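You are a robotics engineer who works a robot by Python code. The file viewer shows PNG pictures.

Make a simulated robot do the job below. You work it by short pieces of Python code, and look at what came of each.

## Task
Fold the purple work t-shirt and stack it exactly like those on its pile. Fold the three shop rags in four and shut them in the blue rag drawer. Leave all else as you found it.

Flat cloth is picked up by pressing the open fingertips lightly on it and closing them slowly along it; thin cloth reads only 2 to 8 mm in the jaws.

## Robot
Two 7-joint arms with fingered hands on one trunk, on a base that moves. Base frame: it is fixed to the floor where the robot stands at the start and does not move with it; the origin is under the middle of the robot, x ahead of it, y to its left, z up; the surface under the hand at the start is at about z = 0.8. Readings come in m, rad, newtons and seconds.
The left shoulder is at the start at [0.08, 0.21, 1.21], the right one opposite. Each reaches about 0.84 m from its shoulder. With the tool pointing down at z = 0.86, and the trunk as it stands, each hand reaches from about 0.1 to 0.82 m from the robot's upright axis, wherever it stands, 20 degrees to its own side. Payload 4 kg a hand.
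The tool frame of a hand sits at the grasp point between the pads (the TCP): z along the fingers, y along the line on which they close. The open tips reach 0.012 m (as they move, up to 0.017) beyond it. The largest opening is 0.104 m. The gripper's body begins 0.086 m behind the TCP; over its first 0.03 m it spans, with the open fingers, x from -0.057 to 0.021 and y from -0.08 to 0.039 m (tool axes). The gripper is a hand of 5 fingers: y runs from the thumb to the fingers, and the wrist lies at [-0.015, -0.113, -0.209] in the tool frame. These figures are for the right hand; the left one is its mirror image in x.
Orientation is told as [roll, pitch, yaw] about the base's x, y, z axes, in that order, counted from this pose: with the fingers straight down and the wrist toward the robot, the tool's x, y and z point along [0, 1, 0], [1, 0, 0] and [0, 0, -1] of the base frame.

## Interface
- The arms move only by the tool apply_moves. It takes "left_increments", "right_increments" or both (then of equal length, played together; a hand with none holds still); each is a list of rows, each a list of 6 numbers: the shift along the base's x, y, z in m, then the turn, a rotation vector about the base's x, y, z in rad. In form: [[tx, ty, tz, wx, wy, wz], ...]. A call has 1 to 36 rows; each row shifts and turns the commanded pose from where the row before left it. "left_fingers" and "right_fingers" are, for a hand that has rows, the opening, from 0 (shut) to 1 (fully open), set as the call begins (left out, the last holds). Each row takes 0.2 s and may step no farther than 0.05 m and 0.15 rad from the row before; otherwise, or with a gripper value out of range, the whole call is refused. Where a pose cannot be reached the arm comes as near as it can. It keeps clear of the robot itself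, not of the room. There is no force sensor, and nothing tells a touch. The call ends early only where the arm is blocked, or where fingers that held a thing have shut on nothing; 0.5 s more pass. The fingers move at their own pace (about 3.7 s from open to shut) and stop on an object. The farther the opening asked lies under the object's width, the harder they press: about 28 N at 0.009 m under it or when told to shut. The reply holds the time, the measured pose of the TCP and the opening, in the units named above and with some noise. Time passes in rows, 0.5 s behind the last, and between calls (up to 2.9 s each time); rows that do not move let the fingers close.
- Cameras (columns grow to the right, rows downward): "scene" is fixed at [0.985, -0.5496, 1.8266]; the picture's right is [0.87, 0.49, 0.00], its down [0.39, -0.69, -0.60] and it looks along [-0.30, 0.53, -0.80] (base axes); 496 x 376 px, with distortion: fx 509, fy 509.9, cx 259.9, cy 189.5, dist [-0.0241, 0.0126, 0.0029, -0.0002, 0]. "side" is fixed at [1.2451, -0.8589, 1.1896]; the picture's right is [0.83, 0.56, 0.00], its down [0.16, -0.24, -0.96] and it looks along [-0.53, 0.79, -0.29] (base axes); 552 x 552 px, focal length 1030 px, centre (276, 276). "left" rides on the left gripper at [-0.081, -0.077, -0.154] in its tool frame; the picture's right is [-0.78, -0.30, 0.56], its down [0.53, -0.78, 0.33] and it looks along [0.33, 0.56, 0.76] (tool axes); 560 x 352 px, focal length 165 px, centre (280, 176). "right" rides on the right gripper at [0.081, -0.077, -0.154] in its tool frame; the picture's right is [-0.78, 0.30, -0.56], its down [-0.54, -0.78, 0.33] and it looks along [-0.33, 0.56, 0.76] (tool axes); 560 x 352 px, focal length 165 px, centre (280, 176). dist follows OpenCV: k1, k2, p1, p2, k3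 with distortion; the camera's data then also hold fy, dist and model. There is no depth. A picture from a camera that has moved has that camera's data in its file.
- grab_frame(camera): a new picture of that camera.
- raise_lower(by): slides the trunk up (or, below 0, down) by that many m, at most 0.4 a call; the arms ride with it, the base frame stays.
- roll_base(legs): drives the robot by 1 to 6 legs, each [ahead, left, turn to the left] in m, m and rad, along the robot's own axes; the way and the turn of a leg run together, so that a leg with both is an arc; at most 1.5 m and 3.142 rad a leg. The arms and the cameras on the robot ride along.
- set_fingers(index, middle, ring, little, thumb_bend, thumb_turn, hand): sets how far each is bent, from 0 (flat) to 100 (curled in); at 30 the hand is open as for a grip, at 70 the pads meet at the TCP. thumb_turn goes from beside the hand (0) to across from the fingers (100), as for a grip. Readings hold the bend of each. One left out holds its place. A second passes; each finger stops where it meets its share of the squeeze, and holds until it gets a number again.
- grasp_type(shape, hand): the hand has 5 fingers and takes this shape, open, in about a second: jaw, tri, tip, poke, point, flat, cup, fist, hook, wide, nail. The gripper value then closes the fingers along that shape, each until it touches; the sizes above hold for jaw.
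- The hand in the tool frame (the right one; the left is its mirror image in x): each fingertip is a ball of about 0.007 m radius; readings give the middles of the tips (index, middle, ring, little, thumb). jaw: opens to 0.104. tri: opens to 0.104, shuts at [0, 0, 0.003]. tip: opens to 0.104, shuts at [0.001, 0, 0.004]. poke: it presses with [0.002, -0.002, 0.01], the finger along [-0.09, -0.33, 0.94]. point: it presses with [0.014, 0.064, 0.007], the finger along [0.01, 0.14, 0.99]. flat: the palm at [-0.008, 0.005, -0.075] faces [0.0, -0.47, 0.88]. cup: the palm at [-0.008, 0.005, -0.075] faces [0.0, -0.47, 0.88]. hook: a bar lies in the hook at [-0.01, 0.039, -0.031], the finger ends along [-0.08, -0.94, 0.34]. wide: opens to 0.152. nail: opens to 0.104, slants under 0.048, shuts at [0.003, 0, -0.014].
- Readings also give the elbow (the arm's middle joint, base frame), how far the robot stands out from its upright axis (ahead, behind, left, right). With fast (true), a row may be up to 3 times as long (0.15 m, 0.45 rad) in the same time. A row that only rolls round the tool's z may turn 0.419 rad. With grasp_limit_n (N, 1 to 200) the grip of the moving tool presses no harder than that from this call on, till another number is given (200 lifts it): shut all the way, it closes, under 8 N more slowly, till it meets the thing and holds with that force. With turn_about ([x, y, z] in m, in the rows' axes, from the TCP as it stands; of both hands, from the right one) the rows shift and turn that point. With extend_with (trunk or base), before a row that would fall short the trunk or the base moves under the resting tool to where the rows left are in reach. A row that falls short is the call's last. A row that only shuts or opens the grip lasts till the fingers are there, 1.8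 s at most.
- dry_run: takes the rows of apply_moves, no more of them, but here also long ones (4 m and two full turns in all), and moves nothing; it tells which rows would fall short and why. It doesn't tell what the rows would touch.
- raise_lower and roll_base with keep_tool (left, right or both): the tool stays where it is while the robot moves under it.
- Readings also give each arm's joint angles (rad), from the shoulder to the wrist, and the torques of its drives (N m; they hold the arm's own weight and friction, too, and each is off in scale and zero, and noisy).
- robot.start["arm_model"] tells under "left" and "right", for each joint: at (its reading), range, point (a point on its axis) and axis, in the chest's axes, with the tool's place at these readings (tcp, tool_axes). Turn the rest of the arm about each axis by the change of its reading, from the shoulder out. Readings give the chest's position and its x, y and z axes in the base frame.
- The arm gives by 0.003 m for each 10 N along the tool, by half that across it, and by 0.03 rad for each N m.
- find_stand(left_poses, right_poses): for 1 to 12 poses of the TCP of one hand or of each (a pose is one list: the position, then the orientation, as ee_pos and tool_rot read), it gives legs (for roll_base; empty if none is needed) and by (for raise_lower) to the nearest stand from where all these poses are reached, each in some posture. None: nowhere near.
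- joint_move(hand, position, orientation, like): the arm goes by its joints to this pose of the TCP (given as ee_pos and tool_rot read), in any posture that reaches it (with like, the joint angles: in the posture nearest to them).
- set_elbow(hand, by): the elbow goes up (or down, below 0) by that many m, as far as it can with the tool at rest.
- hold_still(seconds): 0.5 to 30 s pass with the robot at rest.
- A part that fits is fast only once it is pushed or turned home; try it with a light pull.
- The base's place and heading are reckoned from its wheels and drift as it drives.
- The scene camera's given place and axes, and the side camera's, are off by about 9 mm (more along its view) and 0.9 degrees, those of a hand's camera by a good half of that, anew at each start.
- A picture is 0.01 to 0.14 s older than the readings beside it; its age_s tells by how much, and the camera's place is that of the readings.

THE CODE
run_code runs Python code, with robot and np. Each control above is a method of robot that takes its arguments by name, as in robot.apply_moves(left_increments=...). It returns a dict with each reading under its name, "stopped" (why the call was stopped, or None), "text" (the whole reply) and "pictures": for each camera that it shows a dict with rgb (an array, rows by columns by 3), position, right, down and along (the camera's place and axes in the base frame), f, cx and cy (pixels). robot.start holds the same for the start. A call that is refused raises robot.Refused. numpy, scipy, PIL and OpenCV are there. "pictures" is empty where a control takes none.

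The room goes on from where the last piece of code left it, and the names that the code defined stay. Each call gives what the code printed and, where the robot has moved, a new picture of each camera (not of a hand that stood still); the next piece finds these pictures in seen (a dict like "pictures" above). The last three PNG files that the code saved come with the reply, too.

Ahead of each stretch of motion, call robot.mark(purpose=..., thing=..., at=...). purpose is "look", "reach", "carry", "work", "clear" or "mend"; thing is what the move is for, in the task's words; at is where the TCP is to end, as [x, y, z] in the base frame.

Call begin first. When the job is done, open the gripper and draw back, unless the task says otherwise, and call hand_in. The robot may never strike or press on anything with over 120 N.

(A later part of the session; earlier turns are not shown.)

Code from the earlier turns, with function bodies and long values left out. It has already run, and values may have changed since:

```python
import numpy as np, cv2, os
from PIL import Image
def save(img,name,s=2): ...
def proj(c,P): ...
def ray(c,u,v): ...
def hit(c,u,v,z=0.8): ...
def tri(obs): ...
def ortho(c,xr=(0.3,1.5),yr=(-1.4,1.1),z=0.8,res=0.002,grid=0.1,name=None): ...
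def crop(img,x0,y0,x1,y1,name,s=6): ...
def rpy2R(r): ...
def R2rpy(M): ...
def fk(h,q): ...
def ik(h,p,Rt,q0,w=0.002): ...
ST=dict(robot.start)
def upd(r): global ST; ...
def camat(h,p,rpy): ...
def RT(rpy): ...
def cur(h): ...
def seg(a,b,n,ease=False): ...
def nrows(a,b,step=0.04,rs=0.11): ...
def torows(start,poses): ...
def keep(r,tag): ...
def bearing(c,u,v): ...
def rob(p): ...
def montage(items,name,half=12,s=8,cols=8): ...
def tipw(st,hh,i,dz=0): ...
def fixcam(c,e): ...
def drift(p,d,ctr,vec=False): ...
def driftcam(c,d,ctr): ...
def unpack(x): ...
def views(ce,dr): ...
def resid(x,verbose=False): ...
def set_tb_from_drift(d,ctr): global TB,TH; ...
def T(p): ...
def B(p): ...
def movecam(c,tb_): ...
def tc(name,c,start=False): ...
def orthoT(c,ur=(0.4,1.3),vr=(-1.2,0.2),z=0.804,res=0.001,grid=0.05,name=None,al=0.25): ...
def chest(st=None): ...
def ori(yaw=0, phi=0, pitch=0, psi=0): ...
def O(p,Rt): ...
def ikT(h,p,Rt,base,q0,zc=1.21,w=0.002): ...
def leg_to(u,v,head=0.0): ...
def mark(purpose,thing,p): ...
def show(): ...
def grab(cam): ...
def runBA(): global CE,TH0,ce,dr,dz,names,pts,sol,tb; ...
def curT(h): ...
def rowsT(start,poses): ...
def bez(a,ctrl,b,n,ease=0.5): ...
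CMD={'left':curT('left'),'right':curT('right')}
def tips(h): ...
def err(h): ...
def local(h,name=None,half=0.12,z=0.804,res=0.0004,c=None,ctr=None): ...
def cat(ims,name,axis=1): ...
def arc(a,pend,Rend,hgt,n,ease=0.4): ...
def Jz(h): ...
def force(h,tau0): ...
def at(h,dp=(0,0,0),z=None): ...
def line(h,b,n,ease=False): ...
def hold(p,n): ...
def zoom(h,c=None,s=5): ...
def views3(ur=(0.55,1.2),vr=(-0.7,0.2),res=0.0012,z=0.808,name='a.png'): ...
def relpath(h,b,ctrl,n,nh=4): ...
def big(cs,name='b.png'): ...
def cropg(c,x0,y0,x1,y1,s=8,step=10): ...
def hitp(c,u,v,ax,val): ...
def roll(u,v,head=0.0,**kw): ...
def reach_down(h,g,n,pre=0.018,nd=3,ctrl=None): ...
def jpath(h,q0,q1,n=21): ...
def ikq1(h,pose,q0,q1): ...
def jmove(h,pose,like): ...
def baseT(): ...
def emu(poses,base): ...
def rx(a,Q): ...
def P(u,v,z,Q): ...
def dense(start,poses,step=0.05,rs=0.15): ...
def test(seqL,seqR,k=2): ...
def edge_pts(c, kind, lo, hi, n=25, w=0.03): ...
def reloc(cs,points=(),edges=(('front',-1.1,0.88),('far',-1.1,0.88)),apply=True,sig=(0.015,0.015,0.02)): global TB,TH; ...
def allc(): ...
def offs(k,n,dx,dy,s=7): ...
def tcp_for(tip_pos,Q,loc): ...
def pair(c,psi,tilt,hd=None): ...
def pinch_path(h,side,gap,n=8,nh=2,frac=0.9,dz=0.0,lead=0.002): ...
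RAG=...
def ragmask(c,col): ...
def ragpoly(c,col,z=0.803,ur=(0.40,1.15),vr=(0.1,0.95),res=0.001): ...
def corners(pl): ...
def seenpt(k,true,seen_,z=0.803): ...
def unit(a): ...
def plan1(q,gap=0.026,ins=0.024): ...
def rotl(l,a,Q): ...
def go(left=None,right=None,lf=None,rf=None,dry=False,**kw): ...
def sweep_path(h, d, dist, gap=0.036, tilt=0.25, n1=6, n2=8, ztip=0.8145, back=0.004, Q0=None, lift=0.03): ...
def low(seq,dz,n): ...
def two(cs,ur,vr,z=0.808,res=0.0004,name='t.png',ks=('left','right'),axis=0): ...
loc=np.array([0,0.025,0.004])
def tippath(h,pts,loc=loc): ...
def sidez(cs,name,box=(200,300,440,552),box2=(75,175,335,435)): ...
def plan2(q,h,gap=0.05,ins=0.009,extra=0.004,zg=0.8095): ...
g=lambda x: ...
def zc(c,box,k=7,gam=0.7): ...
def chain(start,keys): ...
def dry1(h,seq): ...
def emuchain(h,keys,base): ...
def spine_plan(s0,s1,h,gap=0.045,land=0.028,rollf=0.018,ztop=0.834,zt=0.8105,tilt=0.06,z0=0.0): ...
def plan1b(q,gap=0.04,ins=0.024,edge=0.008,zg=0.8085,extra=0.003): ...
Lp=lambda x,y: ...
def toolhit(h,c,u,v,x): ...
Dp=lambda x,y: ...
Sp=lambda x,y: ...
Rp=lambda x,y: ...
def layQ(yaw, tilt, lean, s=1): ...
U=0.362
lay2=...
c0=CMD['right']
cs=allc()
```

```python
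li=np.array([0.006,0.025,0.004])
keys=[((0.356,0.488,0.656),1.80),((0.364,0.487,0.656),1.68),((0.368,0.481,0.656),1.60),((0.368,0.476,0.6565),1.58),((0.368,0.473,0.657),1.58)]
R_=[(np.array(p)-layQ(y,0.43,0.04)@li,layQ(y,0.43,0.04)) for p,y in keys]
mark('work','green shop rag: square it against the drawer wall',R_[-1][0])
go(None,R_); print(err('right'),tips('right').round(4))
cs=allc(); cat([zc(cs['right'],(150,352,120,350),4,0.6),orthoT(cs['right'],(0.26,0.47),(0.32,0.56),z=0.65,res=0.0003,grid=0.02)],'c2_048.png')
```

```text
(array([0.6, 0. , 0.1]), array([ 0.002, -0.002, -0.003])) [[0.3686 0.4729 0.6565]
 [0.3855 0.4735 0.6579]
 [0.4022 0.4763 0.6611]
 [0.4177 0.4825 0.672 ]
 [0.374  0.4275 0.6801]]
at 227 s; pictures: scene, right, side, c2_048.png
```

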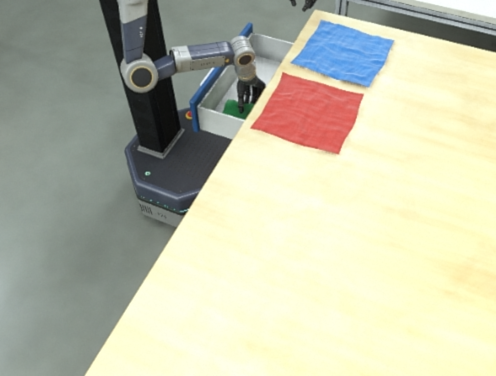

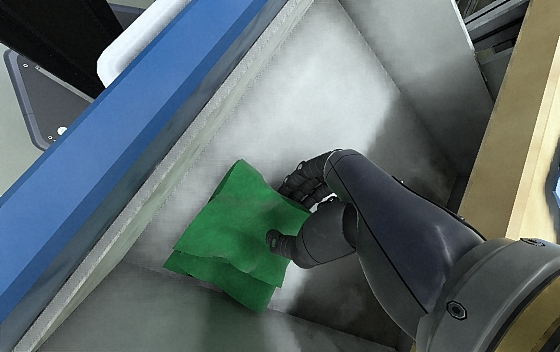

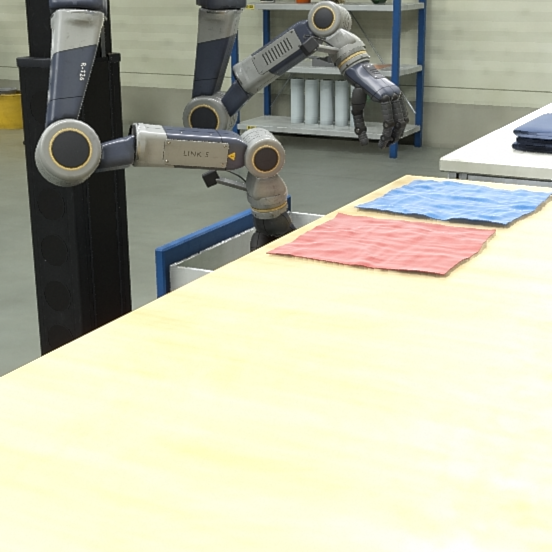

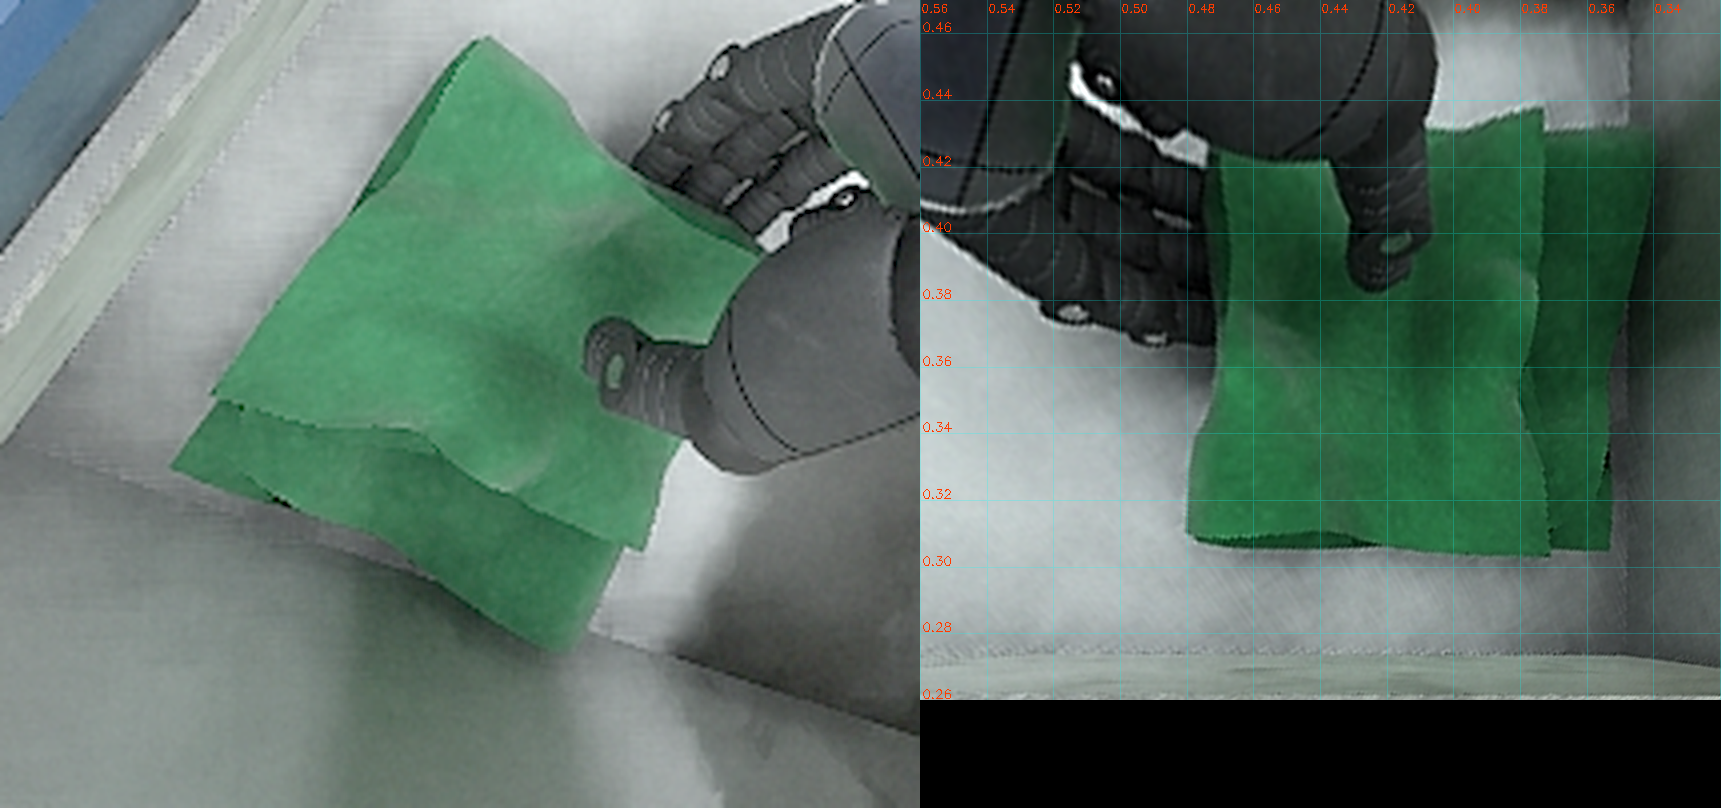

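```python
for k in('left','scene'):
    for col in('blue','red'):
        print(k,col,corners(ragpoly(cs[k],col,z=0.803,ur=(0.46,0.9))))
cat([orthoT(cs[k],(0.44,0.80),(0.22,0.88),z=0.803,res=0.0007) for k in('left','scene')],'c2_049.png',0)
```

```text
left blue {'FL': array([0.767, 0.801]), 'FR': array([0.749, 0.548]), 'NL': array([0.512, 0.762]), 'NR': array([0.49 , 0.564])}
left red {'FL': array([0.739, 0.51 ]), 'FR': array([0.751, 0.4  ]), 'NL': array([0.482, 0.512]), 'NR': array([0.491, 0.401])}
scene blue {'FL': array([0.754, 0.803]), 'FR': array([0.741, 0.557]), 'NL': array([0.501, 0.82 ]), 'NR': array([0.488, 0.57 ])}
scene red {'FL': array([0.735, 0.514]), 'FR': array([0.741, 0.259]), 'NL': array([0.482, 0.514]), 'NR': array([0.483, 0.26 ])}
at 227 s; pictures: c2_049.png
```

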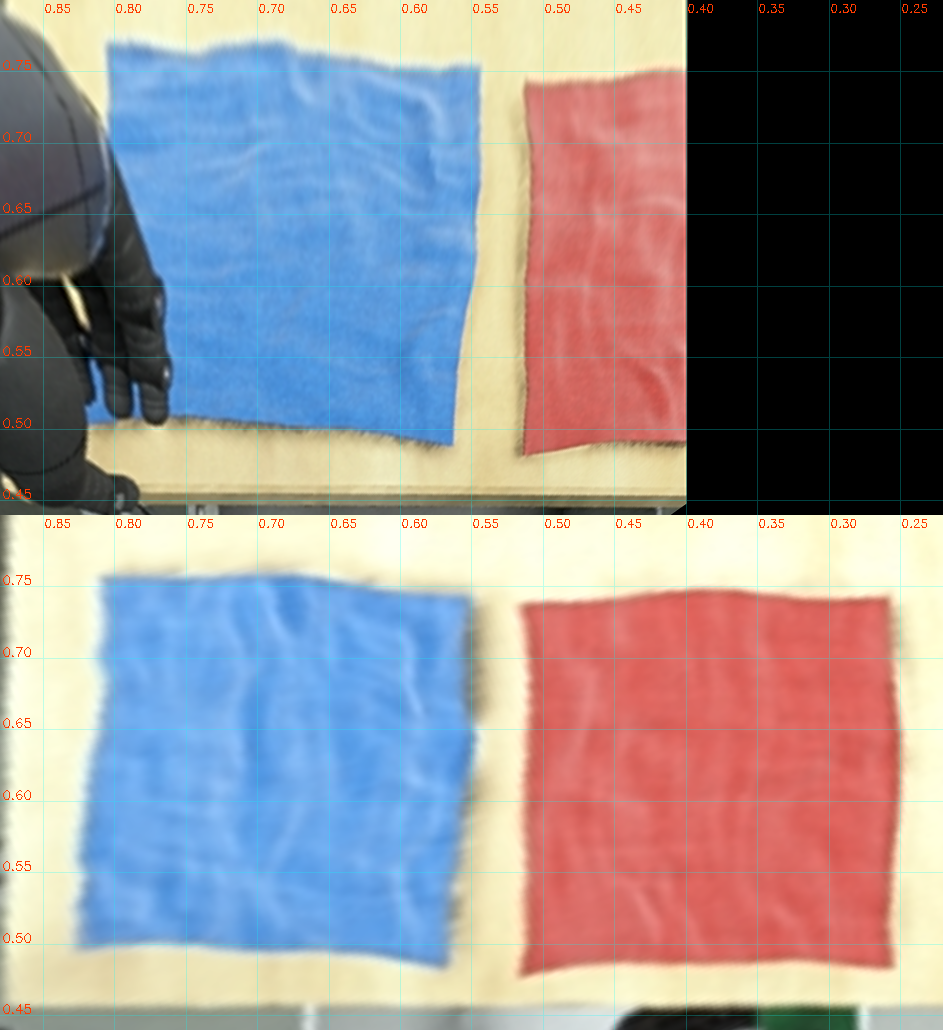

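```python
gap=0.044
pp,f_,l_=plan1b(RAG['blue'],gap=gap,ins=0.026,edge=0.009)
tp={h:(pp[h]['g'][0]+[0,0,0.03],pp[h]['g'][1]) for h in pp}
c0=CMD['right']; off=(c0[0]+[0,0.008,0.012],c0[1])
upR=P(0.372,0.47,0.82,layQ(1.15,0.15,0.0))
R_=[off]+bez(off,[off[0]+[0,0.004,0.06]],upR,6,0.0)+bez(upR,[[0.375,0.475,0.90],[0.62,0.55,0.90]],tp['right'],13,0.2)
c1=CMD['left']
L_=hold(c1,8)+bez(c1,[[0.62,0.78,0.90]],tp['left'],12,0.5)
print(len(L_),len(R_)); t=go(L_,R_,dry=True)
print([p.round(3).tolist() for p,_ in R_])
```

```text
20 20
every row is in reach
[[0.374, 0.46, 0.683], [0.374, 0.462, 0.706], [0.373, 0.463, 0.729], [0.373, 0.465, 0.752], [0.373, 0.466, 0.774], [0.372, 0.468, 0.797], [0.372, 0.47, 0.82], [0.381, 0.474, 0.843], [0.401, 0.481, 0.859], [0.426, 0.489, 0.87], [0.455, 0.499, 0.877], [0.485, 0.508, 0.881], [0.515, 0.518, 0.882], [0.546, 0.528, 0.882], [0.577, 0.538, 0.879], [0.607, 0.547, 0.875], [0.635, 0.556, 0.869], [0.662, 0.565, 0.861], [0.686, 0.573, 0.851], [0.707, 0.579, 0.838]]
at 227 s; pictures: scene, side
```

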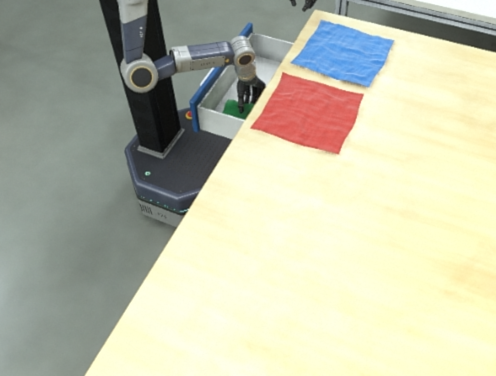

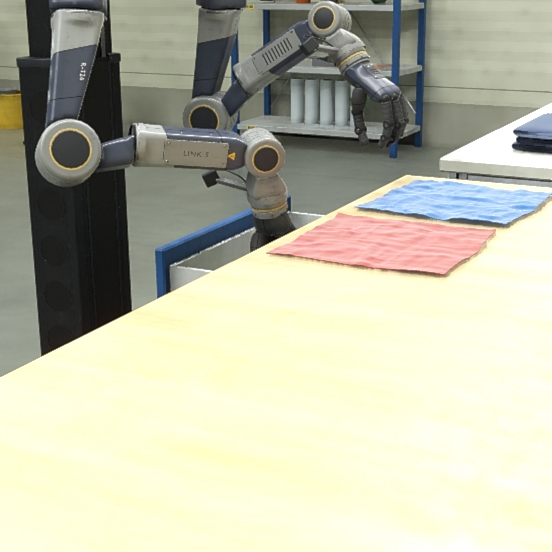

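```python
off=(c0[0]+[-0.002,0.008,0.012],c0[1]); upR=P(0.358,0.47,0.82,layQ(1.2,0.15,0.0))
R_=[off]+bez(off,[off[0]+[-0.012,0.004,0.05]],upR,6,0.0)+bez(upR,[[0.365,0.475,0.90],[0.62,0.55,0.90]],tp['right'],13,0.2)
t=go(L_,R_,dry=True); assert t.startswith('every')
mark('reach','blue shop rag: far corners',pp['right']['g'][0])
go(L_,R_,lf=gap/0.104,rf=gap/0.104); show()
cs=allc(); two(cs,(0.62,0.82),(0.50,0.86),z=0.803,name='c2_050.png')
Image.fromarray(zc(cs['scene'],(20,150,175,305),6,0.9)).save('c2_051.png')
```

```text
every row is in reach
t 231.6 stopped None base [0.055 0.532] -0.014 chest z 1.2089
left [0.7187 0.787  0.8368] rot [ 0.    -0.007 -0.289] gap 0.0436 elb [0.35 0.7  1.  ] 
   q [-0.136, 0.845, 0.73, 0.991, -0.072, -1.192, -0.799] tau [-0.39, 9.07, -2.17, 6.22, 0.94, 0.87, -0.03]
right [0.7071 0.5802 0.838 ] rot [ 0.    -0.01   0.153] gap 0.0423 elb [0.37 0.34 1.03] 
   q [-0.161, 0.984, -0.852, 0.789, 0.288, -1.025, 0.667] tau [0.21, 10.25, 2.55, 4.2, -0.32, 0.83, 0.06]
at 232 s; pictures: scene, right, left, side, c2_050.png, c2_051.png
```

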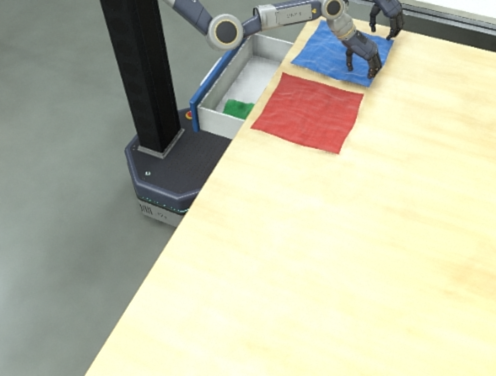

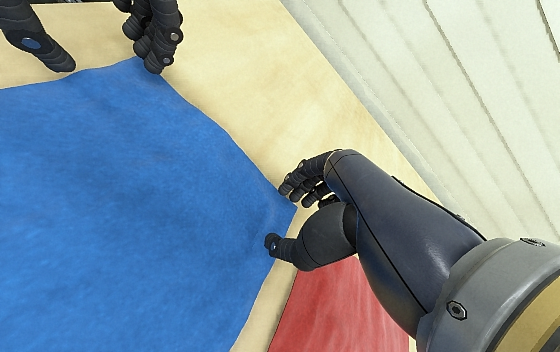

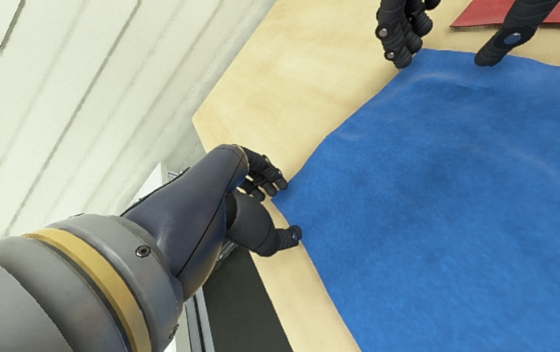

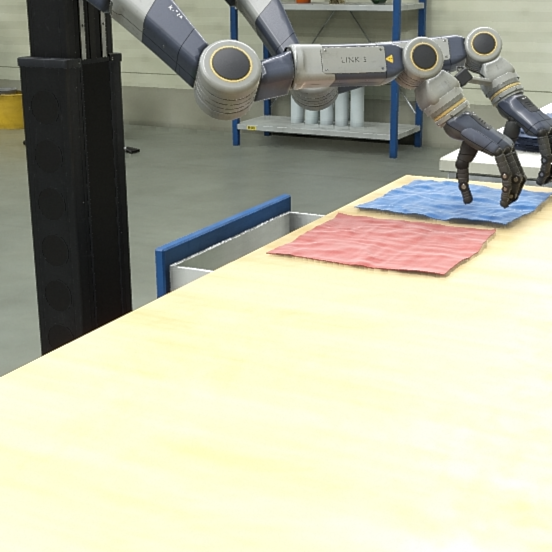

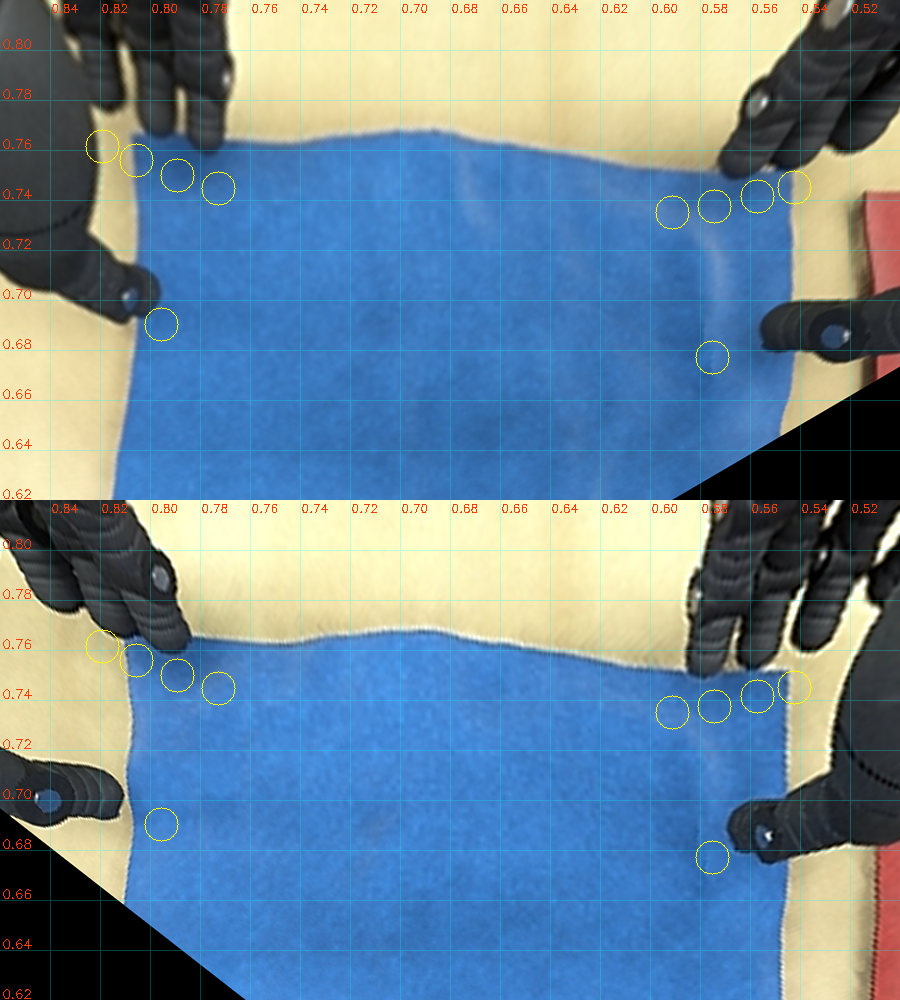

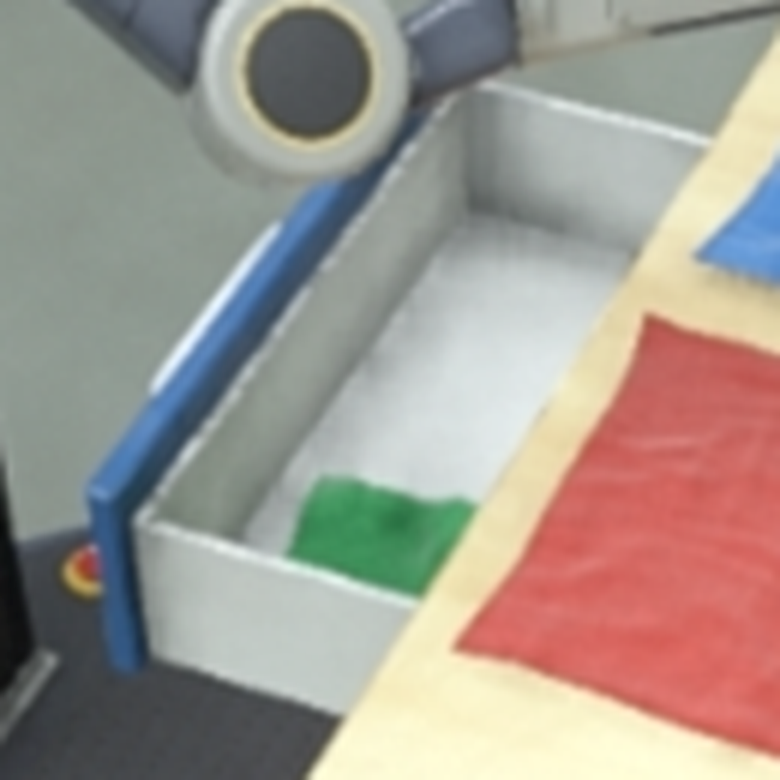

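```python
RB=dict(FL=(0.762,0.805),FR=(0.748,0.547),NL=(0.501,0.823),NR=(0.487,0.565))
pp,f_,l_=plan1b(RB,gap=gap,ins=0.028,edge=0.010,zg=0.8083)
tau0={h:np.array(ST[h+'_joint torques']) for h in CMD}
D={h:line(h,(pp[h]['g'][0]+[0,0,0.012],pp[h]['g'][1]),2) for h in pp}
for h in D: D[h]+=seg(D[h][-1],pp[h]['g'],2)
go(D['left'],D['right'])
for h in pp: print(h,force(h,tau0[h]),err(h),tips(h).round(4))
```

```text
left (array([-2. , -0.5,  7.9]), 6.6) (array([2.1, 1.1, 4.6]), array([0.002, 0.001, 0.003])) [[0.7491 0.7675 0.8089]
 [0.7544 0.7829 0.81  ]
 [0.7602 0.7995 0.8137]
 [0.7658 0.813  0.825 ]
 [0.6941 0.7892 0.8096]]
right (array([-0.4, -0.8,  4.6]), 4.1) (array([1. , 0.7, 4.2]), array([ 0.   , -0.002,  0.005])) [[0.7397 0.5892 0.8087]
 [0.7425 0.5723 0.8093]
 [0.7464 0.5554 0.8129]
 [0.7501 0.5404 0.8249]
 [0.6819 0.573  0.8088]]
at 233 s; pictures: scene, right, left, side
```

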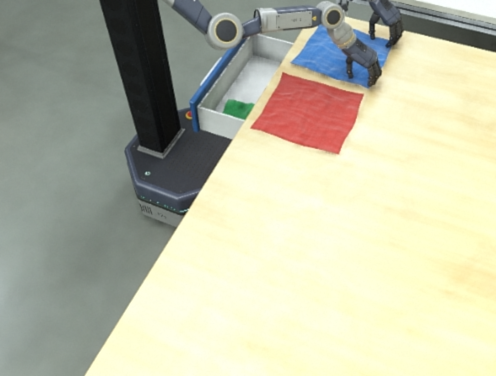

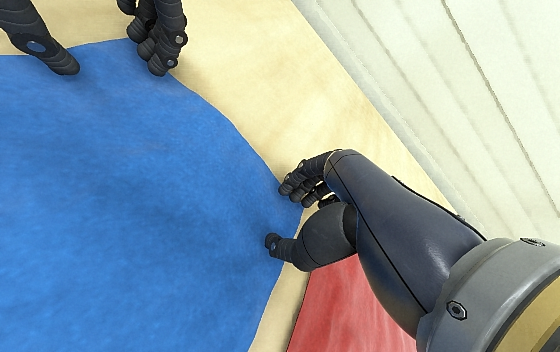

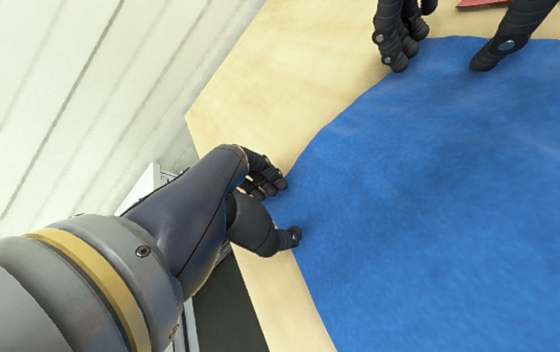

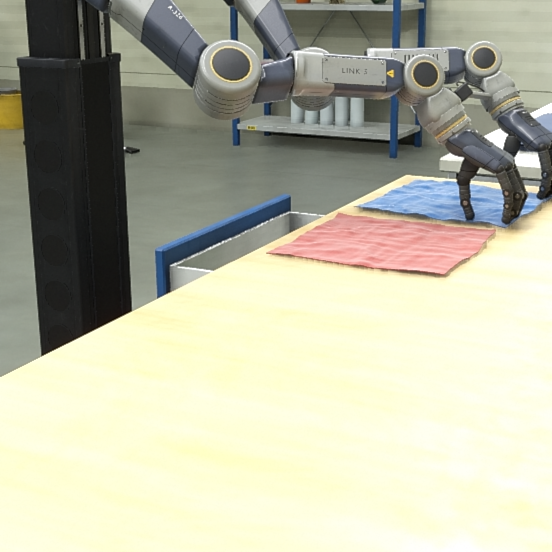

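```python
go(pinch_path('left',-1,gap,n=8,nh=2,frac=0.8),pinch_path('right',-1,gap,n=8,nh=2,frac=0.8),lf=0,rf=0)
for h in pp: print(h,np.round(ST[h+'_fingertips'],4).tolist(),tips(h)[[0,4]].round(4))
cs=allc(); big(cs,'c2_052.png')
```

```text
left [[-0.0055, 0.0053, 0.0041], [0.0109, 0.003, 0.0041], [0.0286, -0.0013, 0.0012], [0.0427, 0.0022, -0.0121], [0.0, -0.0095, 0.0032]] [[0.711  0.7768 0.8093]
 [0.6983 0.7862 0.8099]]
right [[0.0068, 0.0047, 0.005], [-0.0148, 0.004, 0.0037], [-0.0279, 0.0002, 0.0006], [-0.0428, 0.0019, -0.0124], [0.0003, -0.007, 0.0027]] [[0.6985 0.5854 0.8081]
 [0.6879 0.5771 0.8102]]
at 236 s; pictures: scene, right, left, side, c2_052.png
```

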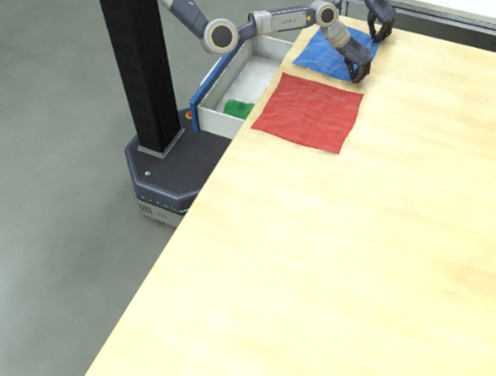

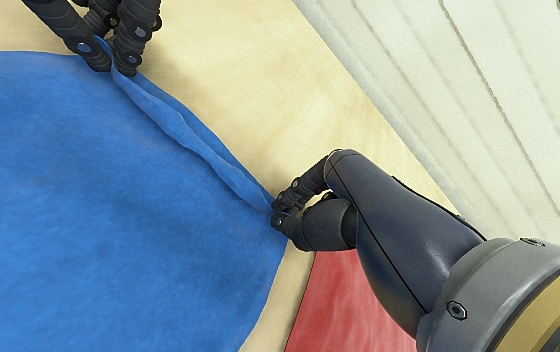

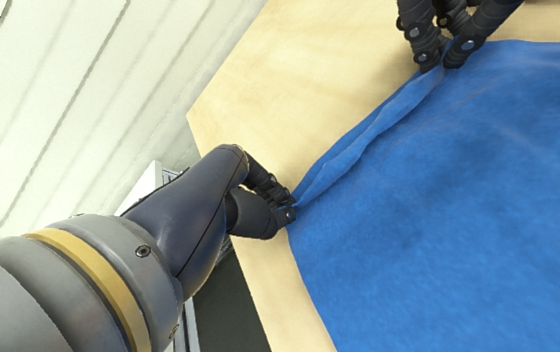

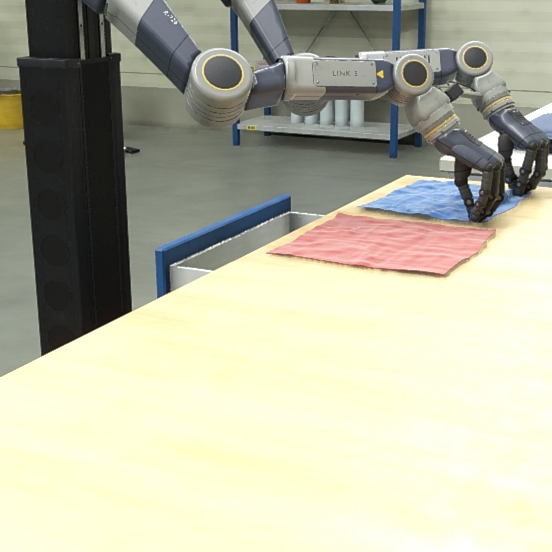

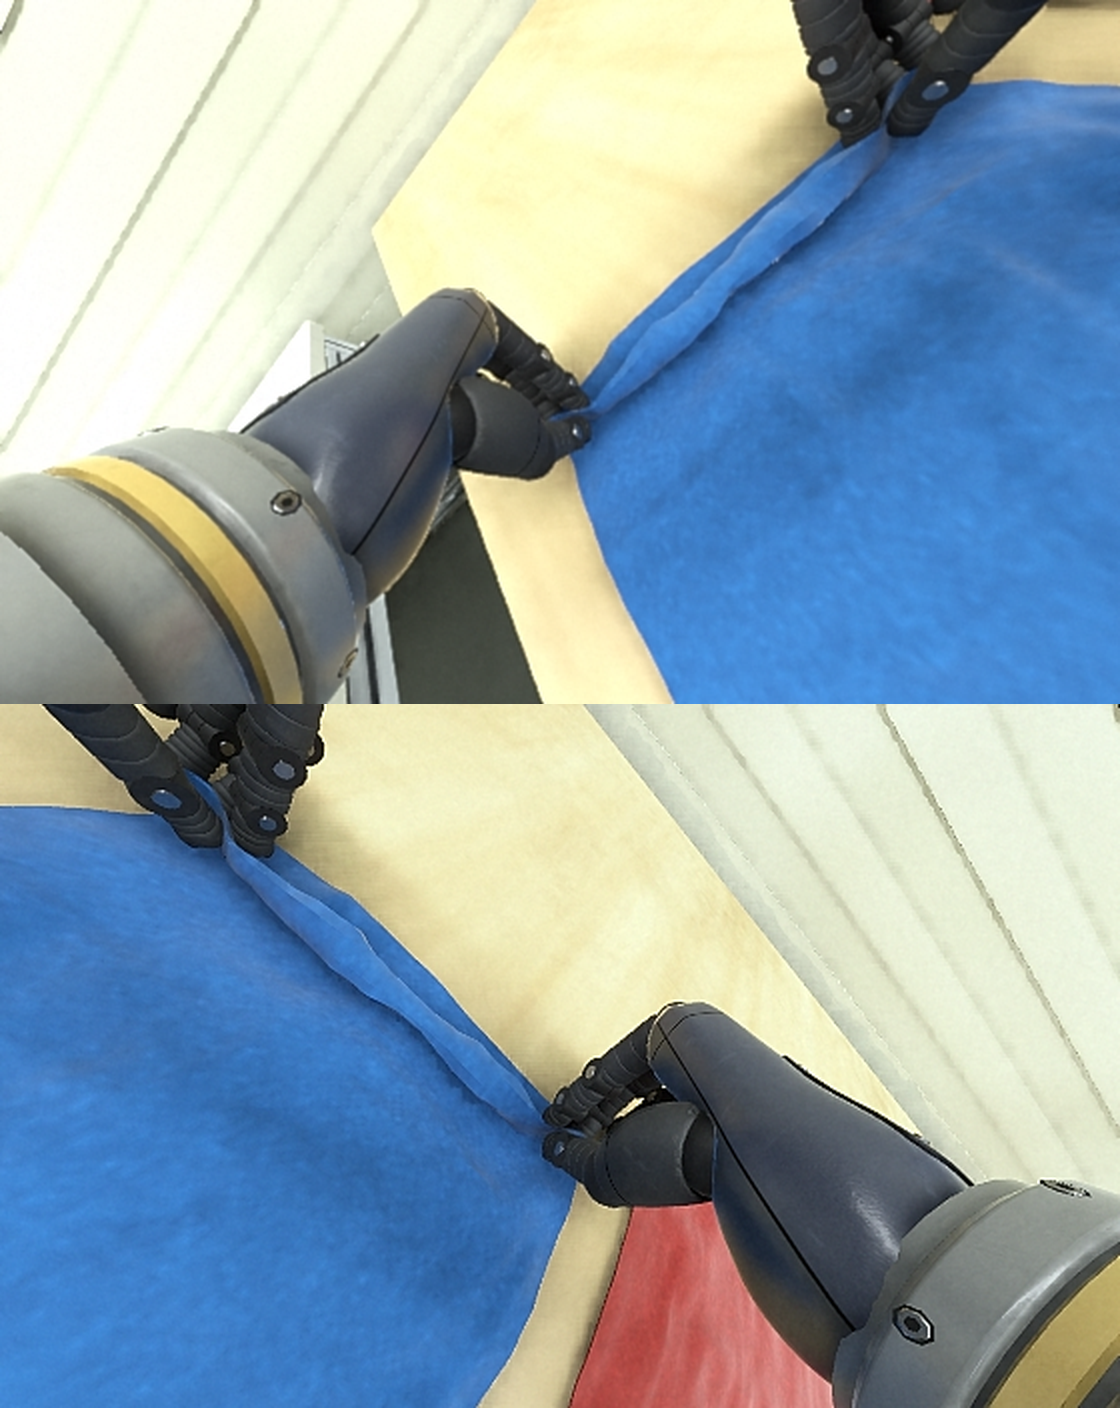

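```python
print(corners(ragpoly(cs['scene'],'blue',z=0.803,ur=(0.46,0.9))))
A1={h:arc(CMD[h],pp[h]['e']+np.r_[-0.002*f_,0],rotl(l_,-0.35,pp[h]['Q0']),0.05,12) for h in pp}
print(A1['left'][-1][0],A1['right'][-1][0]); t=go(A1['left'],A1['right'],dry=True); assert t.startswith('every')
mark('work','blue shop rag: first fold',A1['right'][-1][0])
go(A1['left'],A1['right']); show()
for h in pp: print(h,np.round(ST[h+'_fingertips'],4).tolist(),tips(h)[[0,4]].round(4))
cs=allc(); big(cs,'c2_053.png'); two(cs,(0.45,0.67),(0.52,0.86),z=0.803,name='c2_054.png')
```

```text
{'FL': array([0.634, 0.66 ]), 'FR': array([0.68 , 0.556]), 'NL': array([0.511, 0.768]), 'NR': array([0.493, 0.574])}
[0.5753167  0.79440191 0.821     ] [0.564539   0.58312528 0.821     ]
every row is in reach
t 238.5 stopped None base [0.055 0.532] -0.014 chest z 1.2094
left [0.5773 0.7936 0.8208] rot [ 0.079 -0.342 -0.305] gap 0.0 elb [0.14 0.72 0.91] 
   q [-0.475, 0.091, 0.913, 1.689, 0.595, -0.981, -0.906] tau [2.07, 2.4, 1.59, 6.81, 0.01, 1.53, -0.36]
right [0.5646 0.5841 0.8218] rot [-0.075 -0.342  0.161] gap 0.0 elb [0.25 0.29 0.94] 
   q [0.086, 0.452, -1.166, 1.482, -0.452, -1.141, 1.054] tau [1.1, 5.3, 3.28, 4.33, -0.9, -0.15, -0.01]
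left [[-0.0065, 0.0052, 0.005], [0.0122, -0.0012, 0.0029], [0.0286, -0.0013, 0.0012], [0.0427, 0.0022, -0.0121], [-0.0011, -0.0077, 0.0032]] [[0.5819 0.7857 0.8174]
 [0.5712 0.7946 0.8151]]
right [[0.0073, 0.0061, 0.0053], [-0.0084, 0.005, 0.0042], [-0.0279, 0.0002, 0.0006], [-0.0428, 0.0019, -0.0124], [0.0016, -0.0079, 0.0028]] [[0.5711 0.5921 0.8184]
 [0.5579 0.5844 0.8164]]
at 238 s; pictures: scene, right, left, side, c2_053.png, c2_054.png
```

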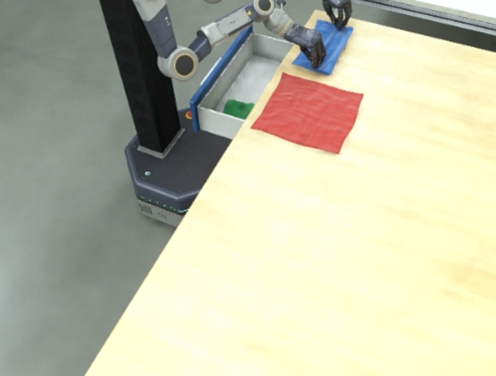

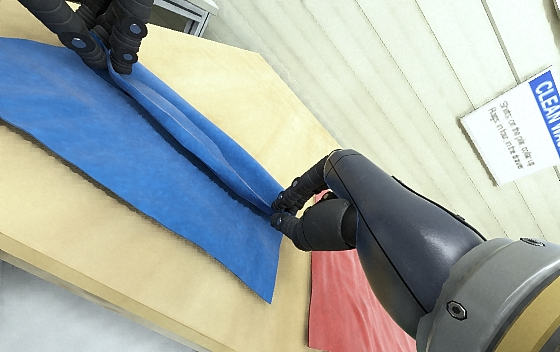

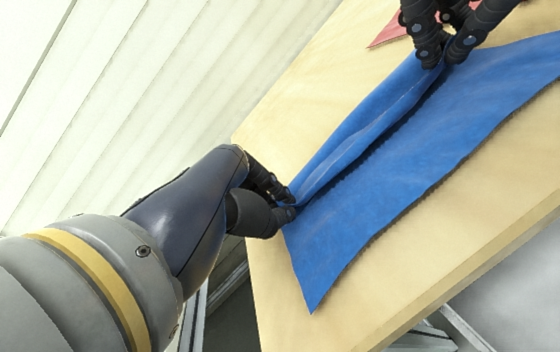

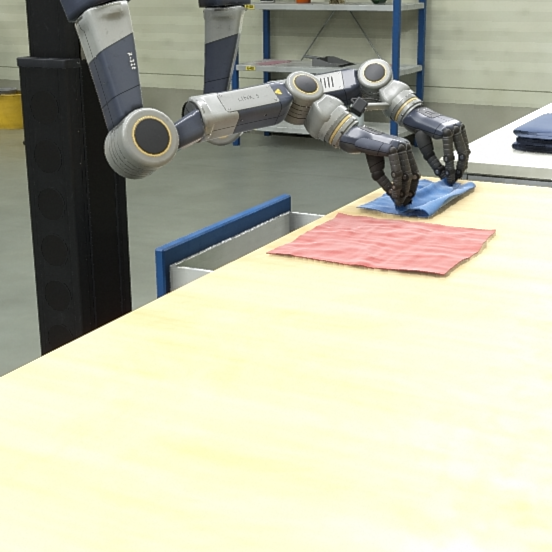

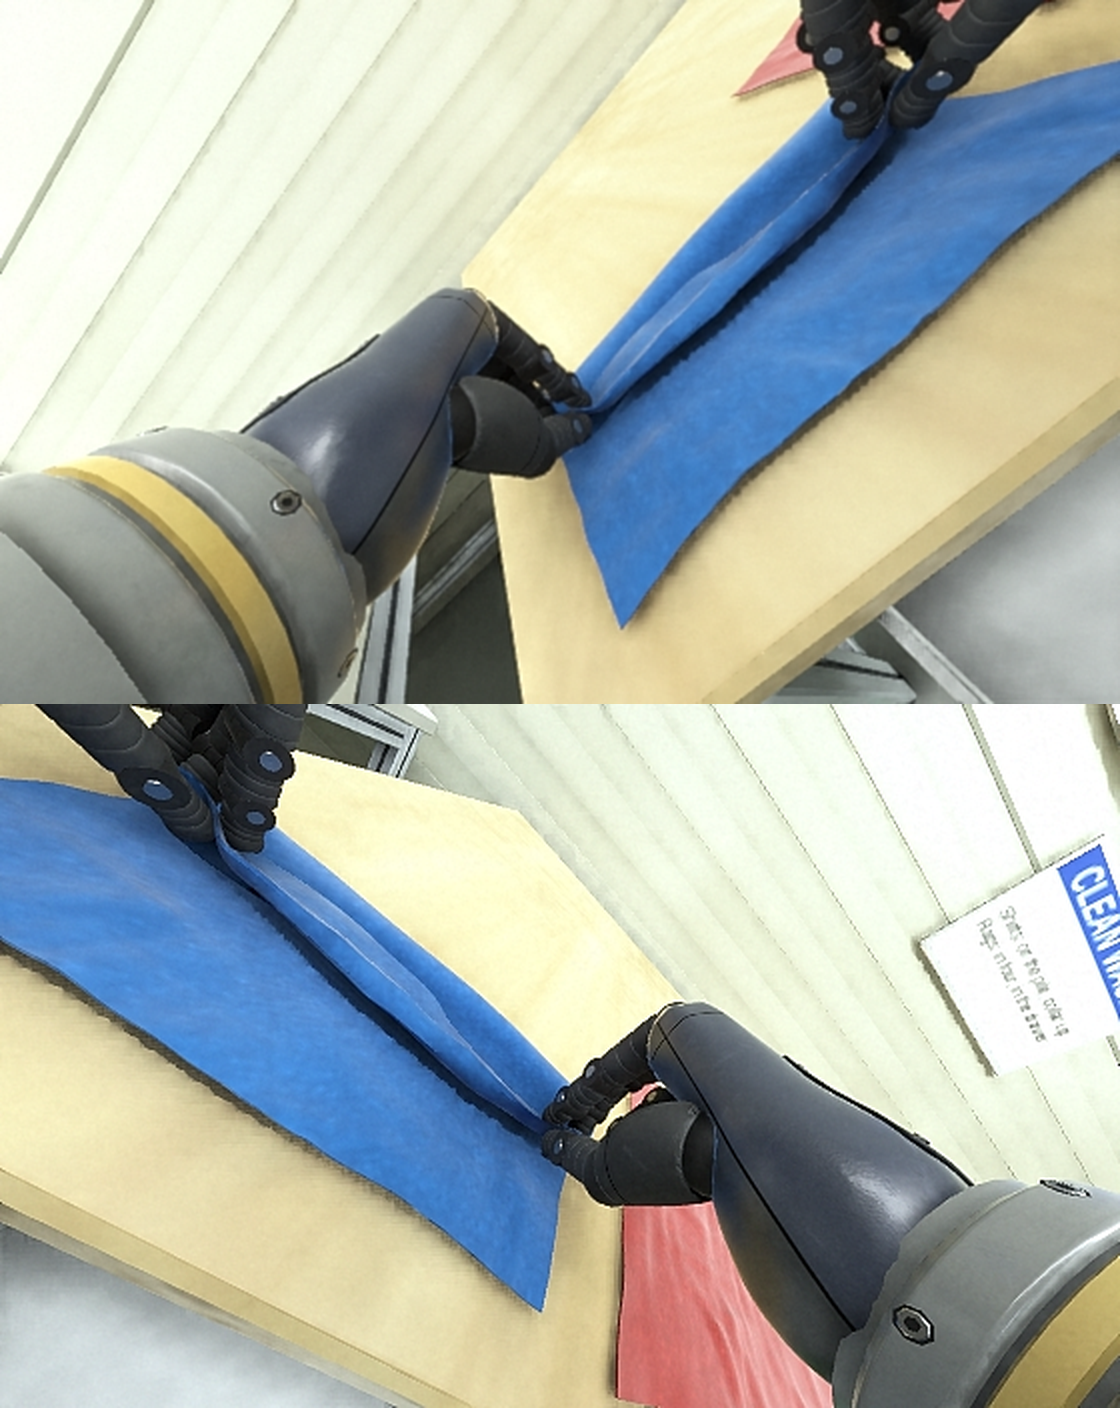

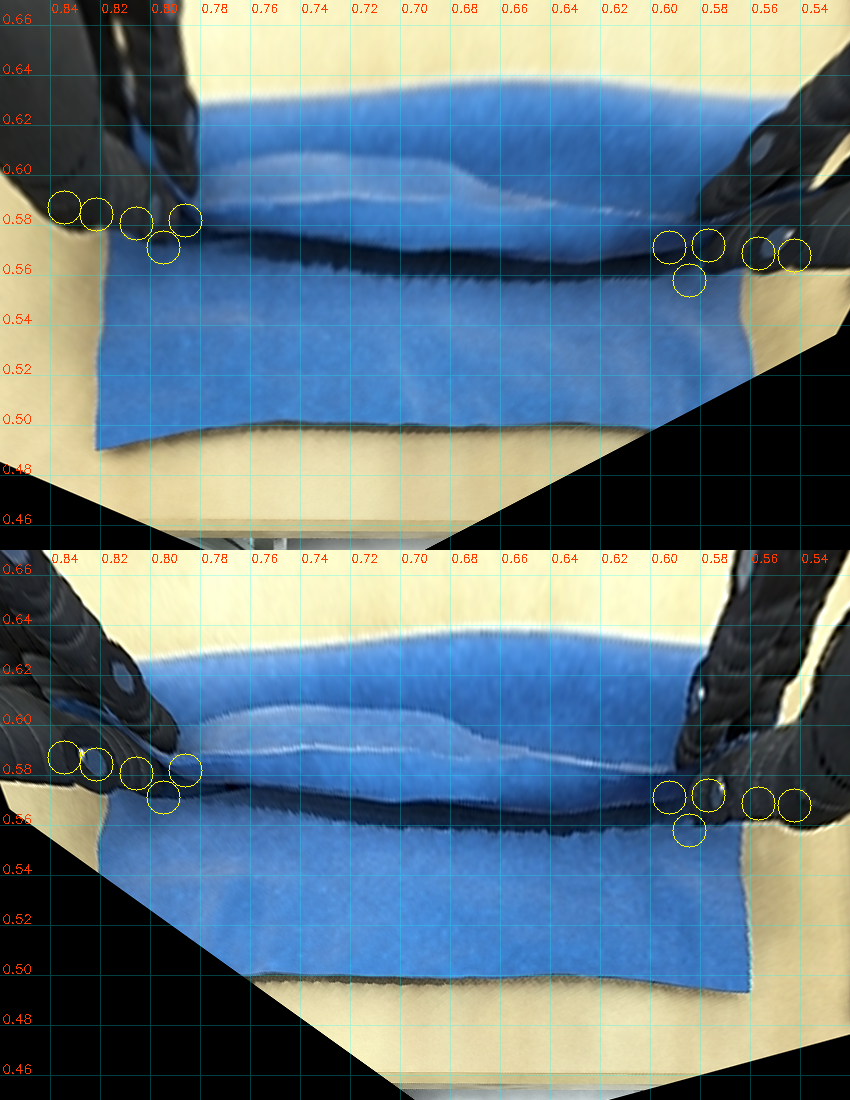

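```python
SW={h:sweep_path(h,-f_,0.092,ztip=0.8195,back=0.010,Q0=pp[h]['Q0'],n2=8) for h in pp}
for h in SW: print([(p+Q@loc).round(3).tolist() for p,Q in SW[h][5:]])
t=go(SW['left'],SW['right'],dry=True); assert t.startswith('every')
mark('work','blue shop rag: stroke the edge flat',SW['right'][-1][0])
go(SW['left'][:8],SW['right'][:8],lf=0.35,rf=0.35)
cs=allc(); big(cs,'c2_055.png'); two(cs,(0.45,0.67),(0.52,0.86),z=0.808,name='c2_056.png'); sidez(cs,'c2_057.png',box=(160,230,345,490),box2=(0,85,280,365))
```

```text
[[0.595, 0.791, 0.82], [0.582, 0.792, 0.82], [0.569, 0.793, 0.82], [0.557, 0.794, 0.82], [0.544, 0.795, 0.82], [0.531, 0.795, 0.82], [0.518, 0.796, 0.82], [0.506, 0.797, 0.82], [0.493, 0.798, 0.82], [0.487, 0.799, 0.83], [0.485, 0.799, 0.85]]
[[0.584, 0.584, 0.82], [0.572, 0.585, 0.82], [0.559, 0.585, 0.82], [0.546, 0.586, 0.82], [0.533, 0.587, 0.82], [0.521, 0.588, 0.82], [0.508, 0.589, 0.82], [0.495, 0.59, 0.82], [0.482, 0.591, 0.82], [0.477, 0.591, 0.83], [0.475, 0.591, 0.85]]
every row is in reach
at 241 s; pictures: scene, right, left, side, c2_055.png, c2_056.png, c2_057.png
```

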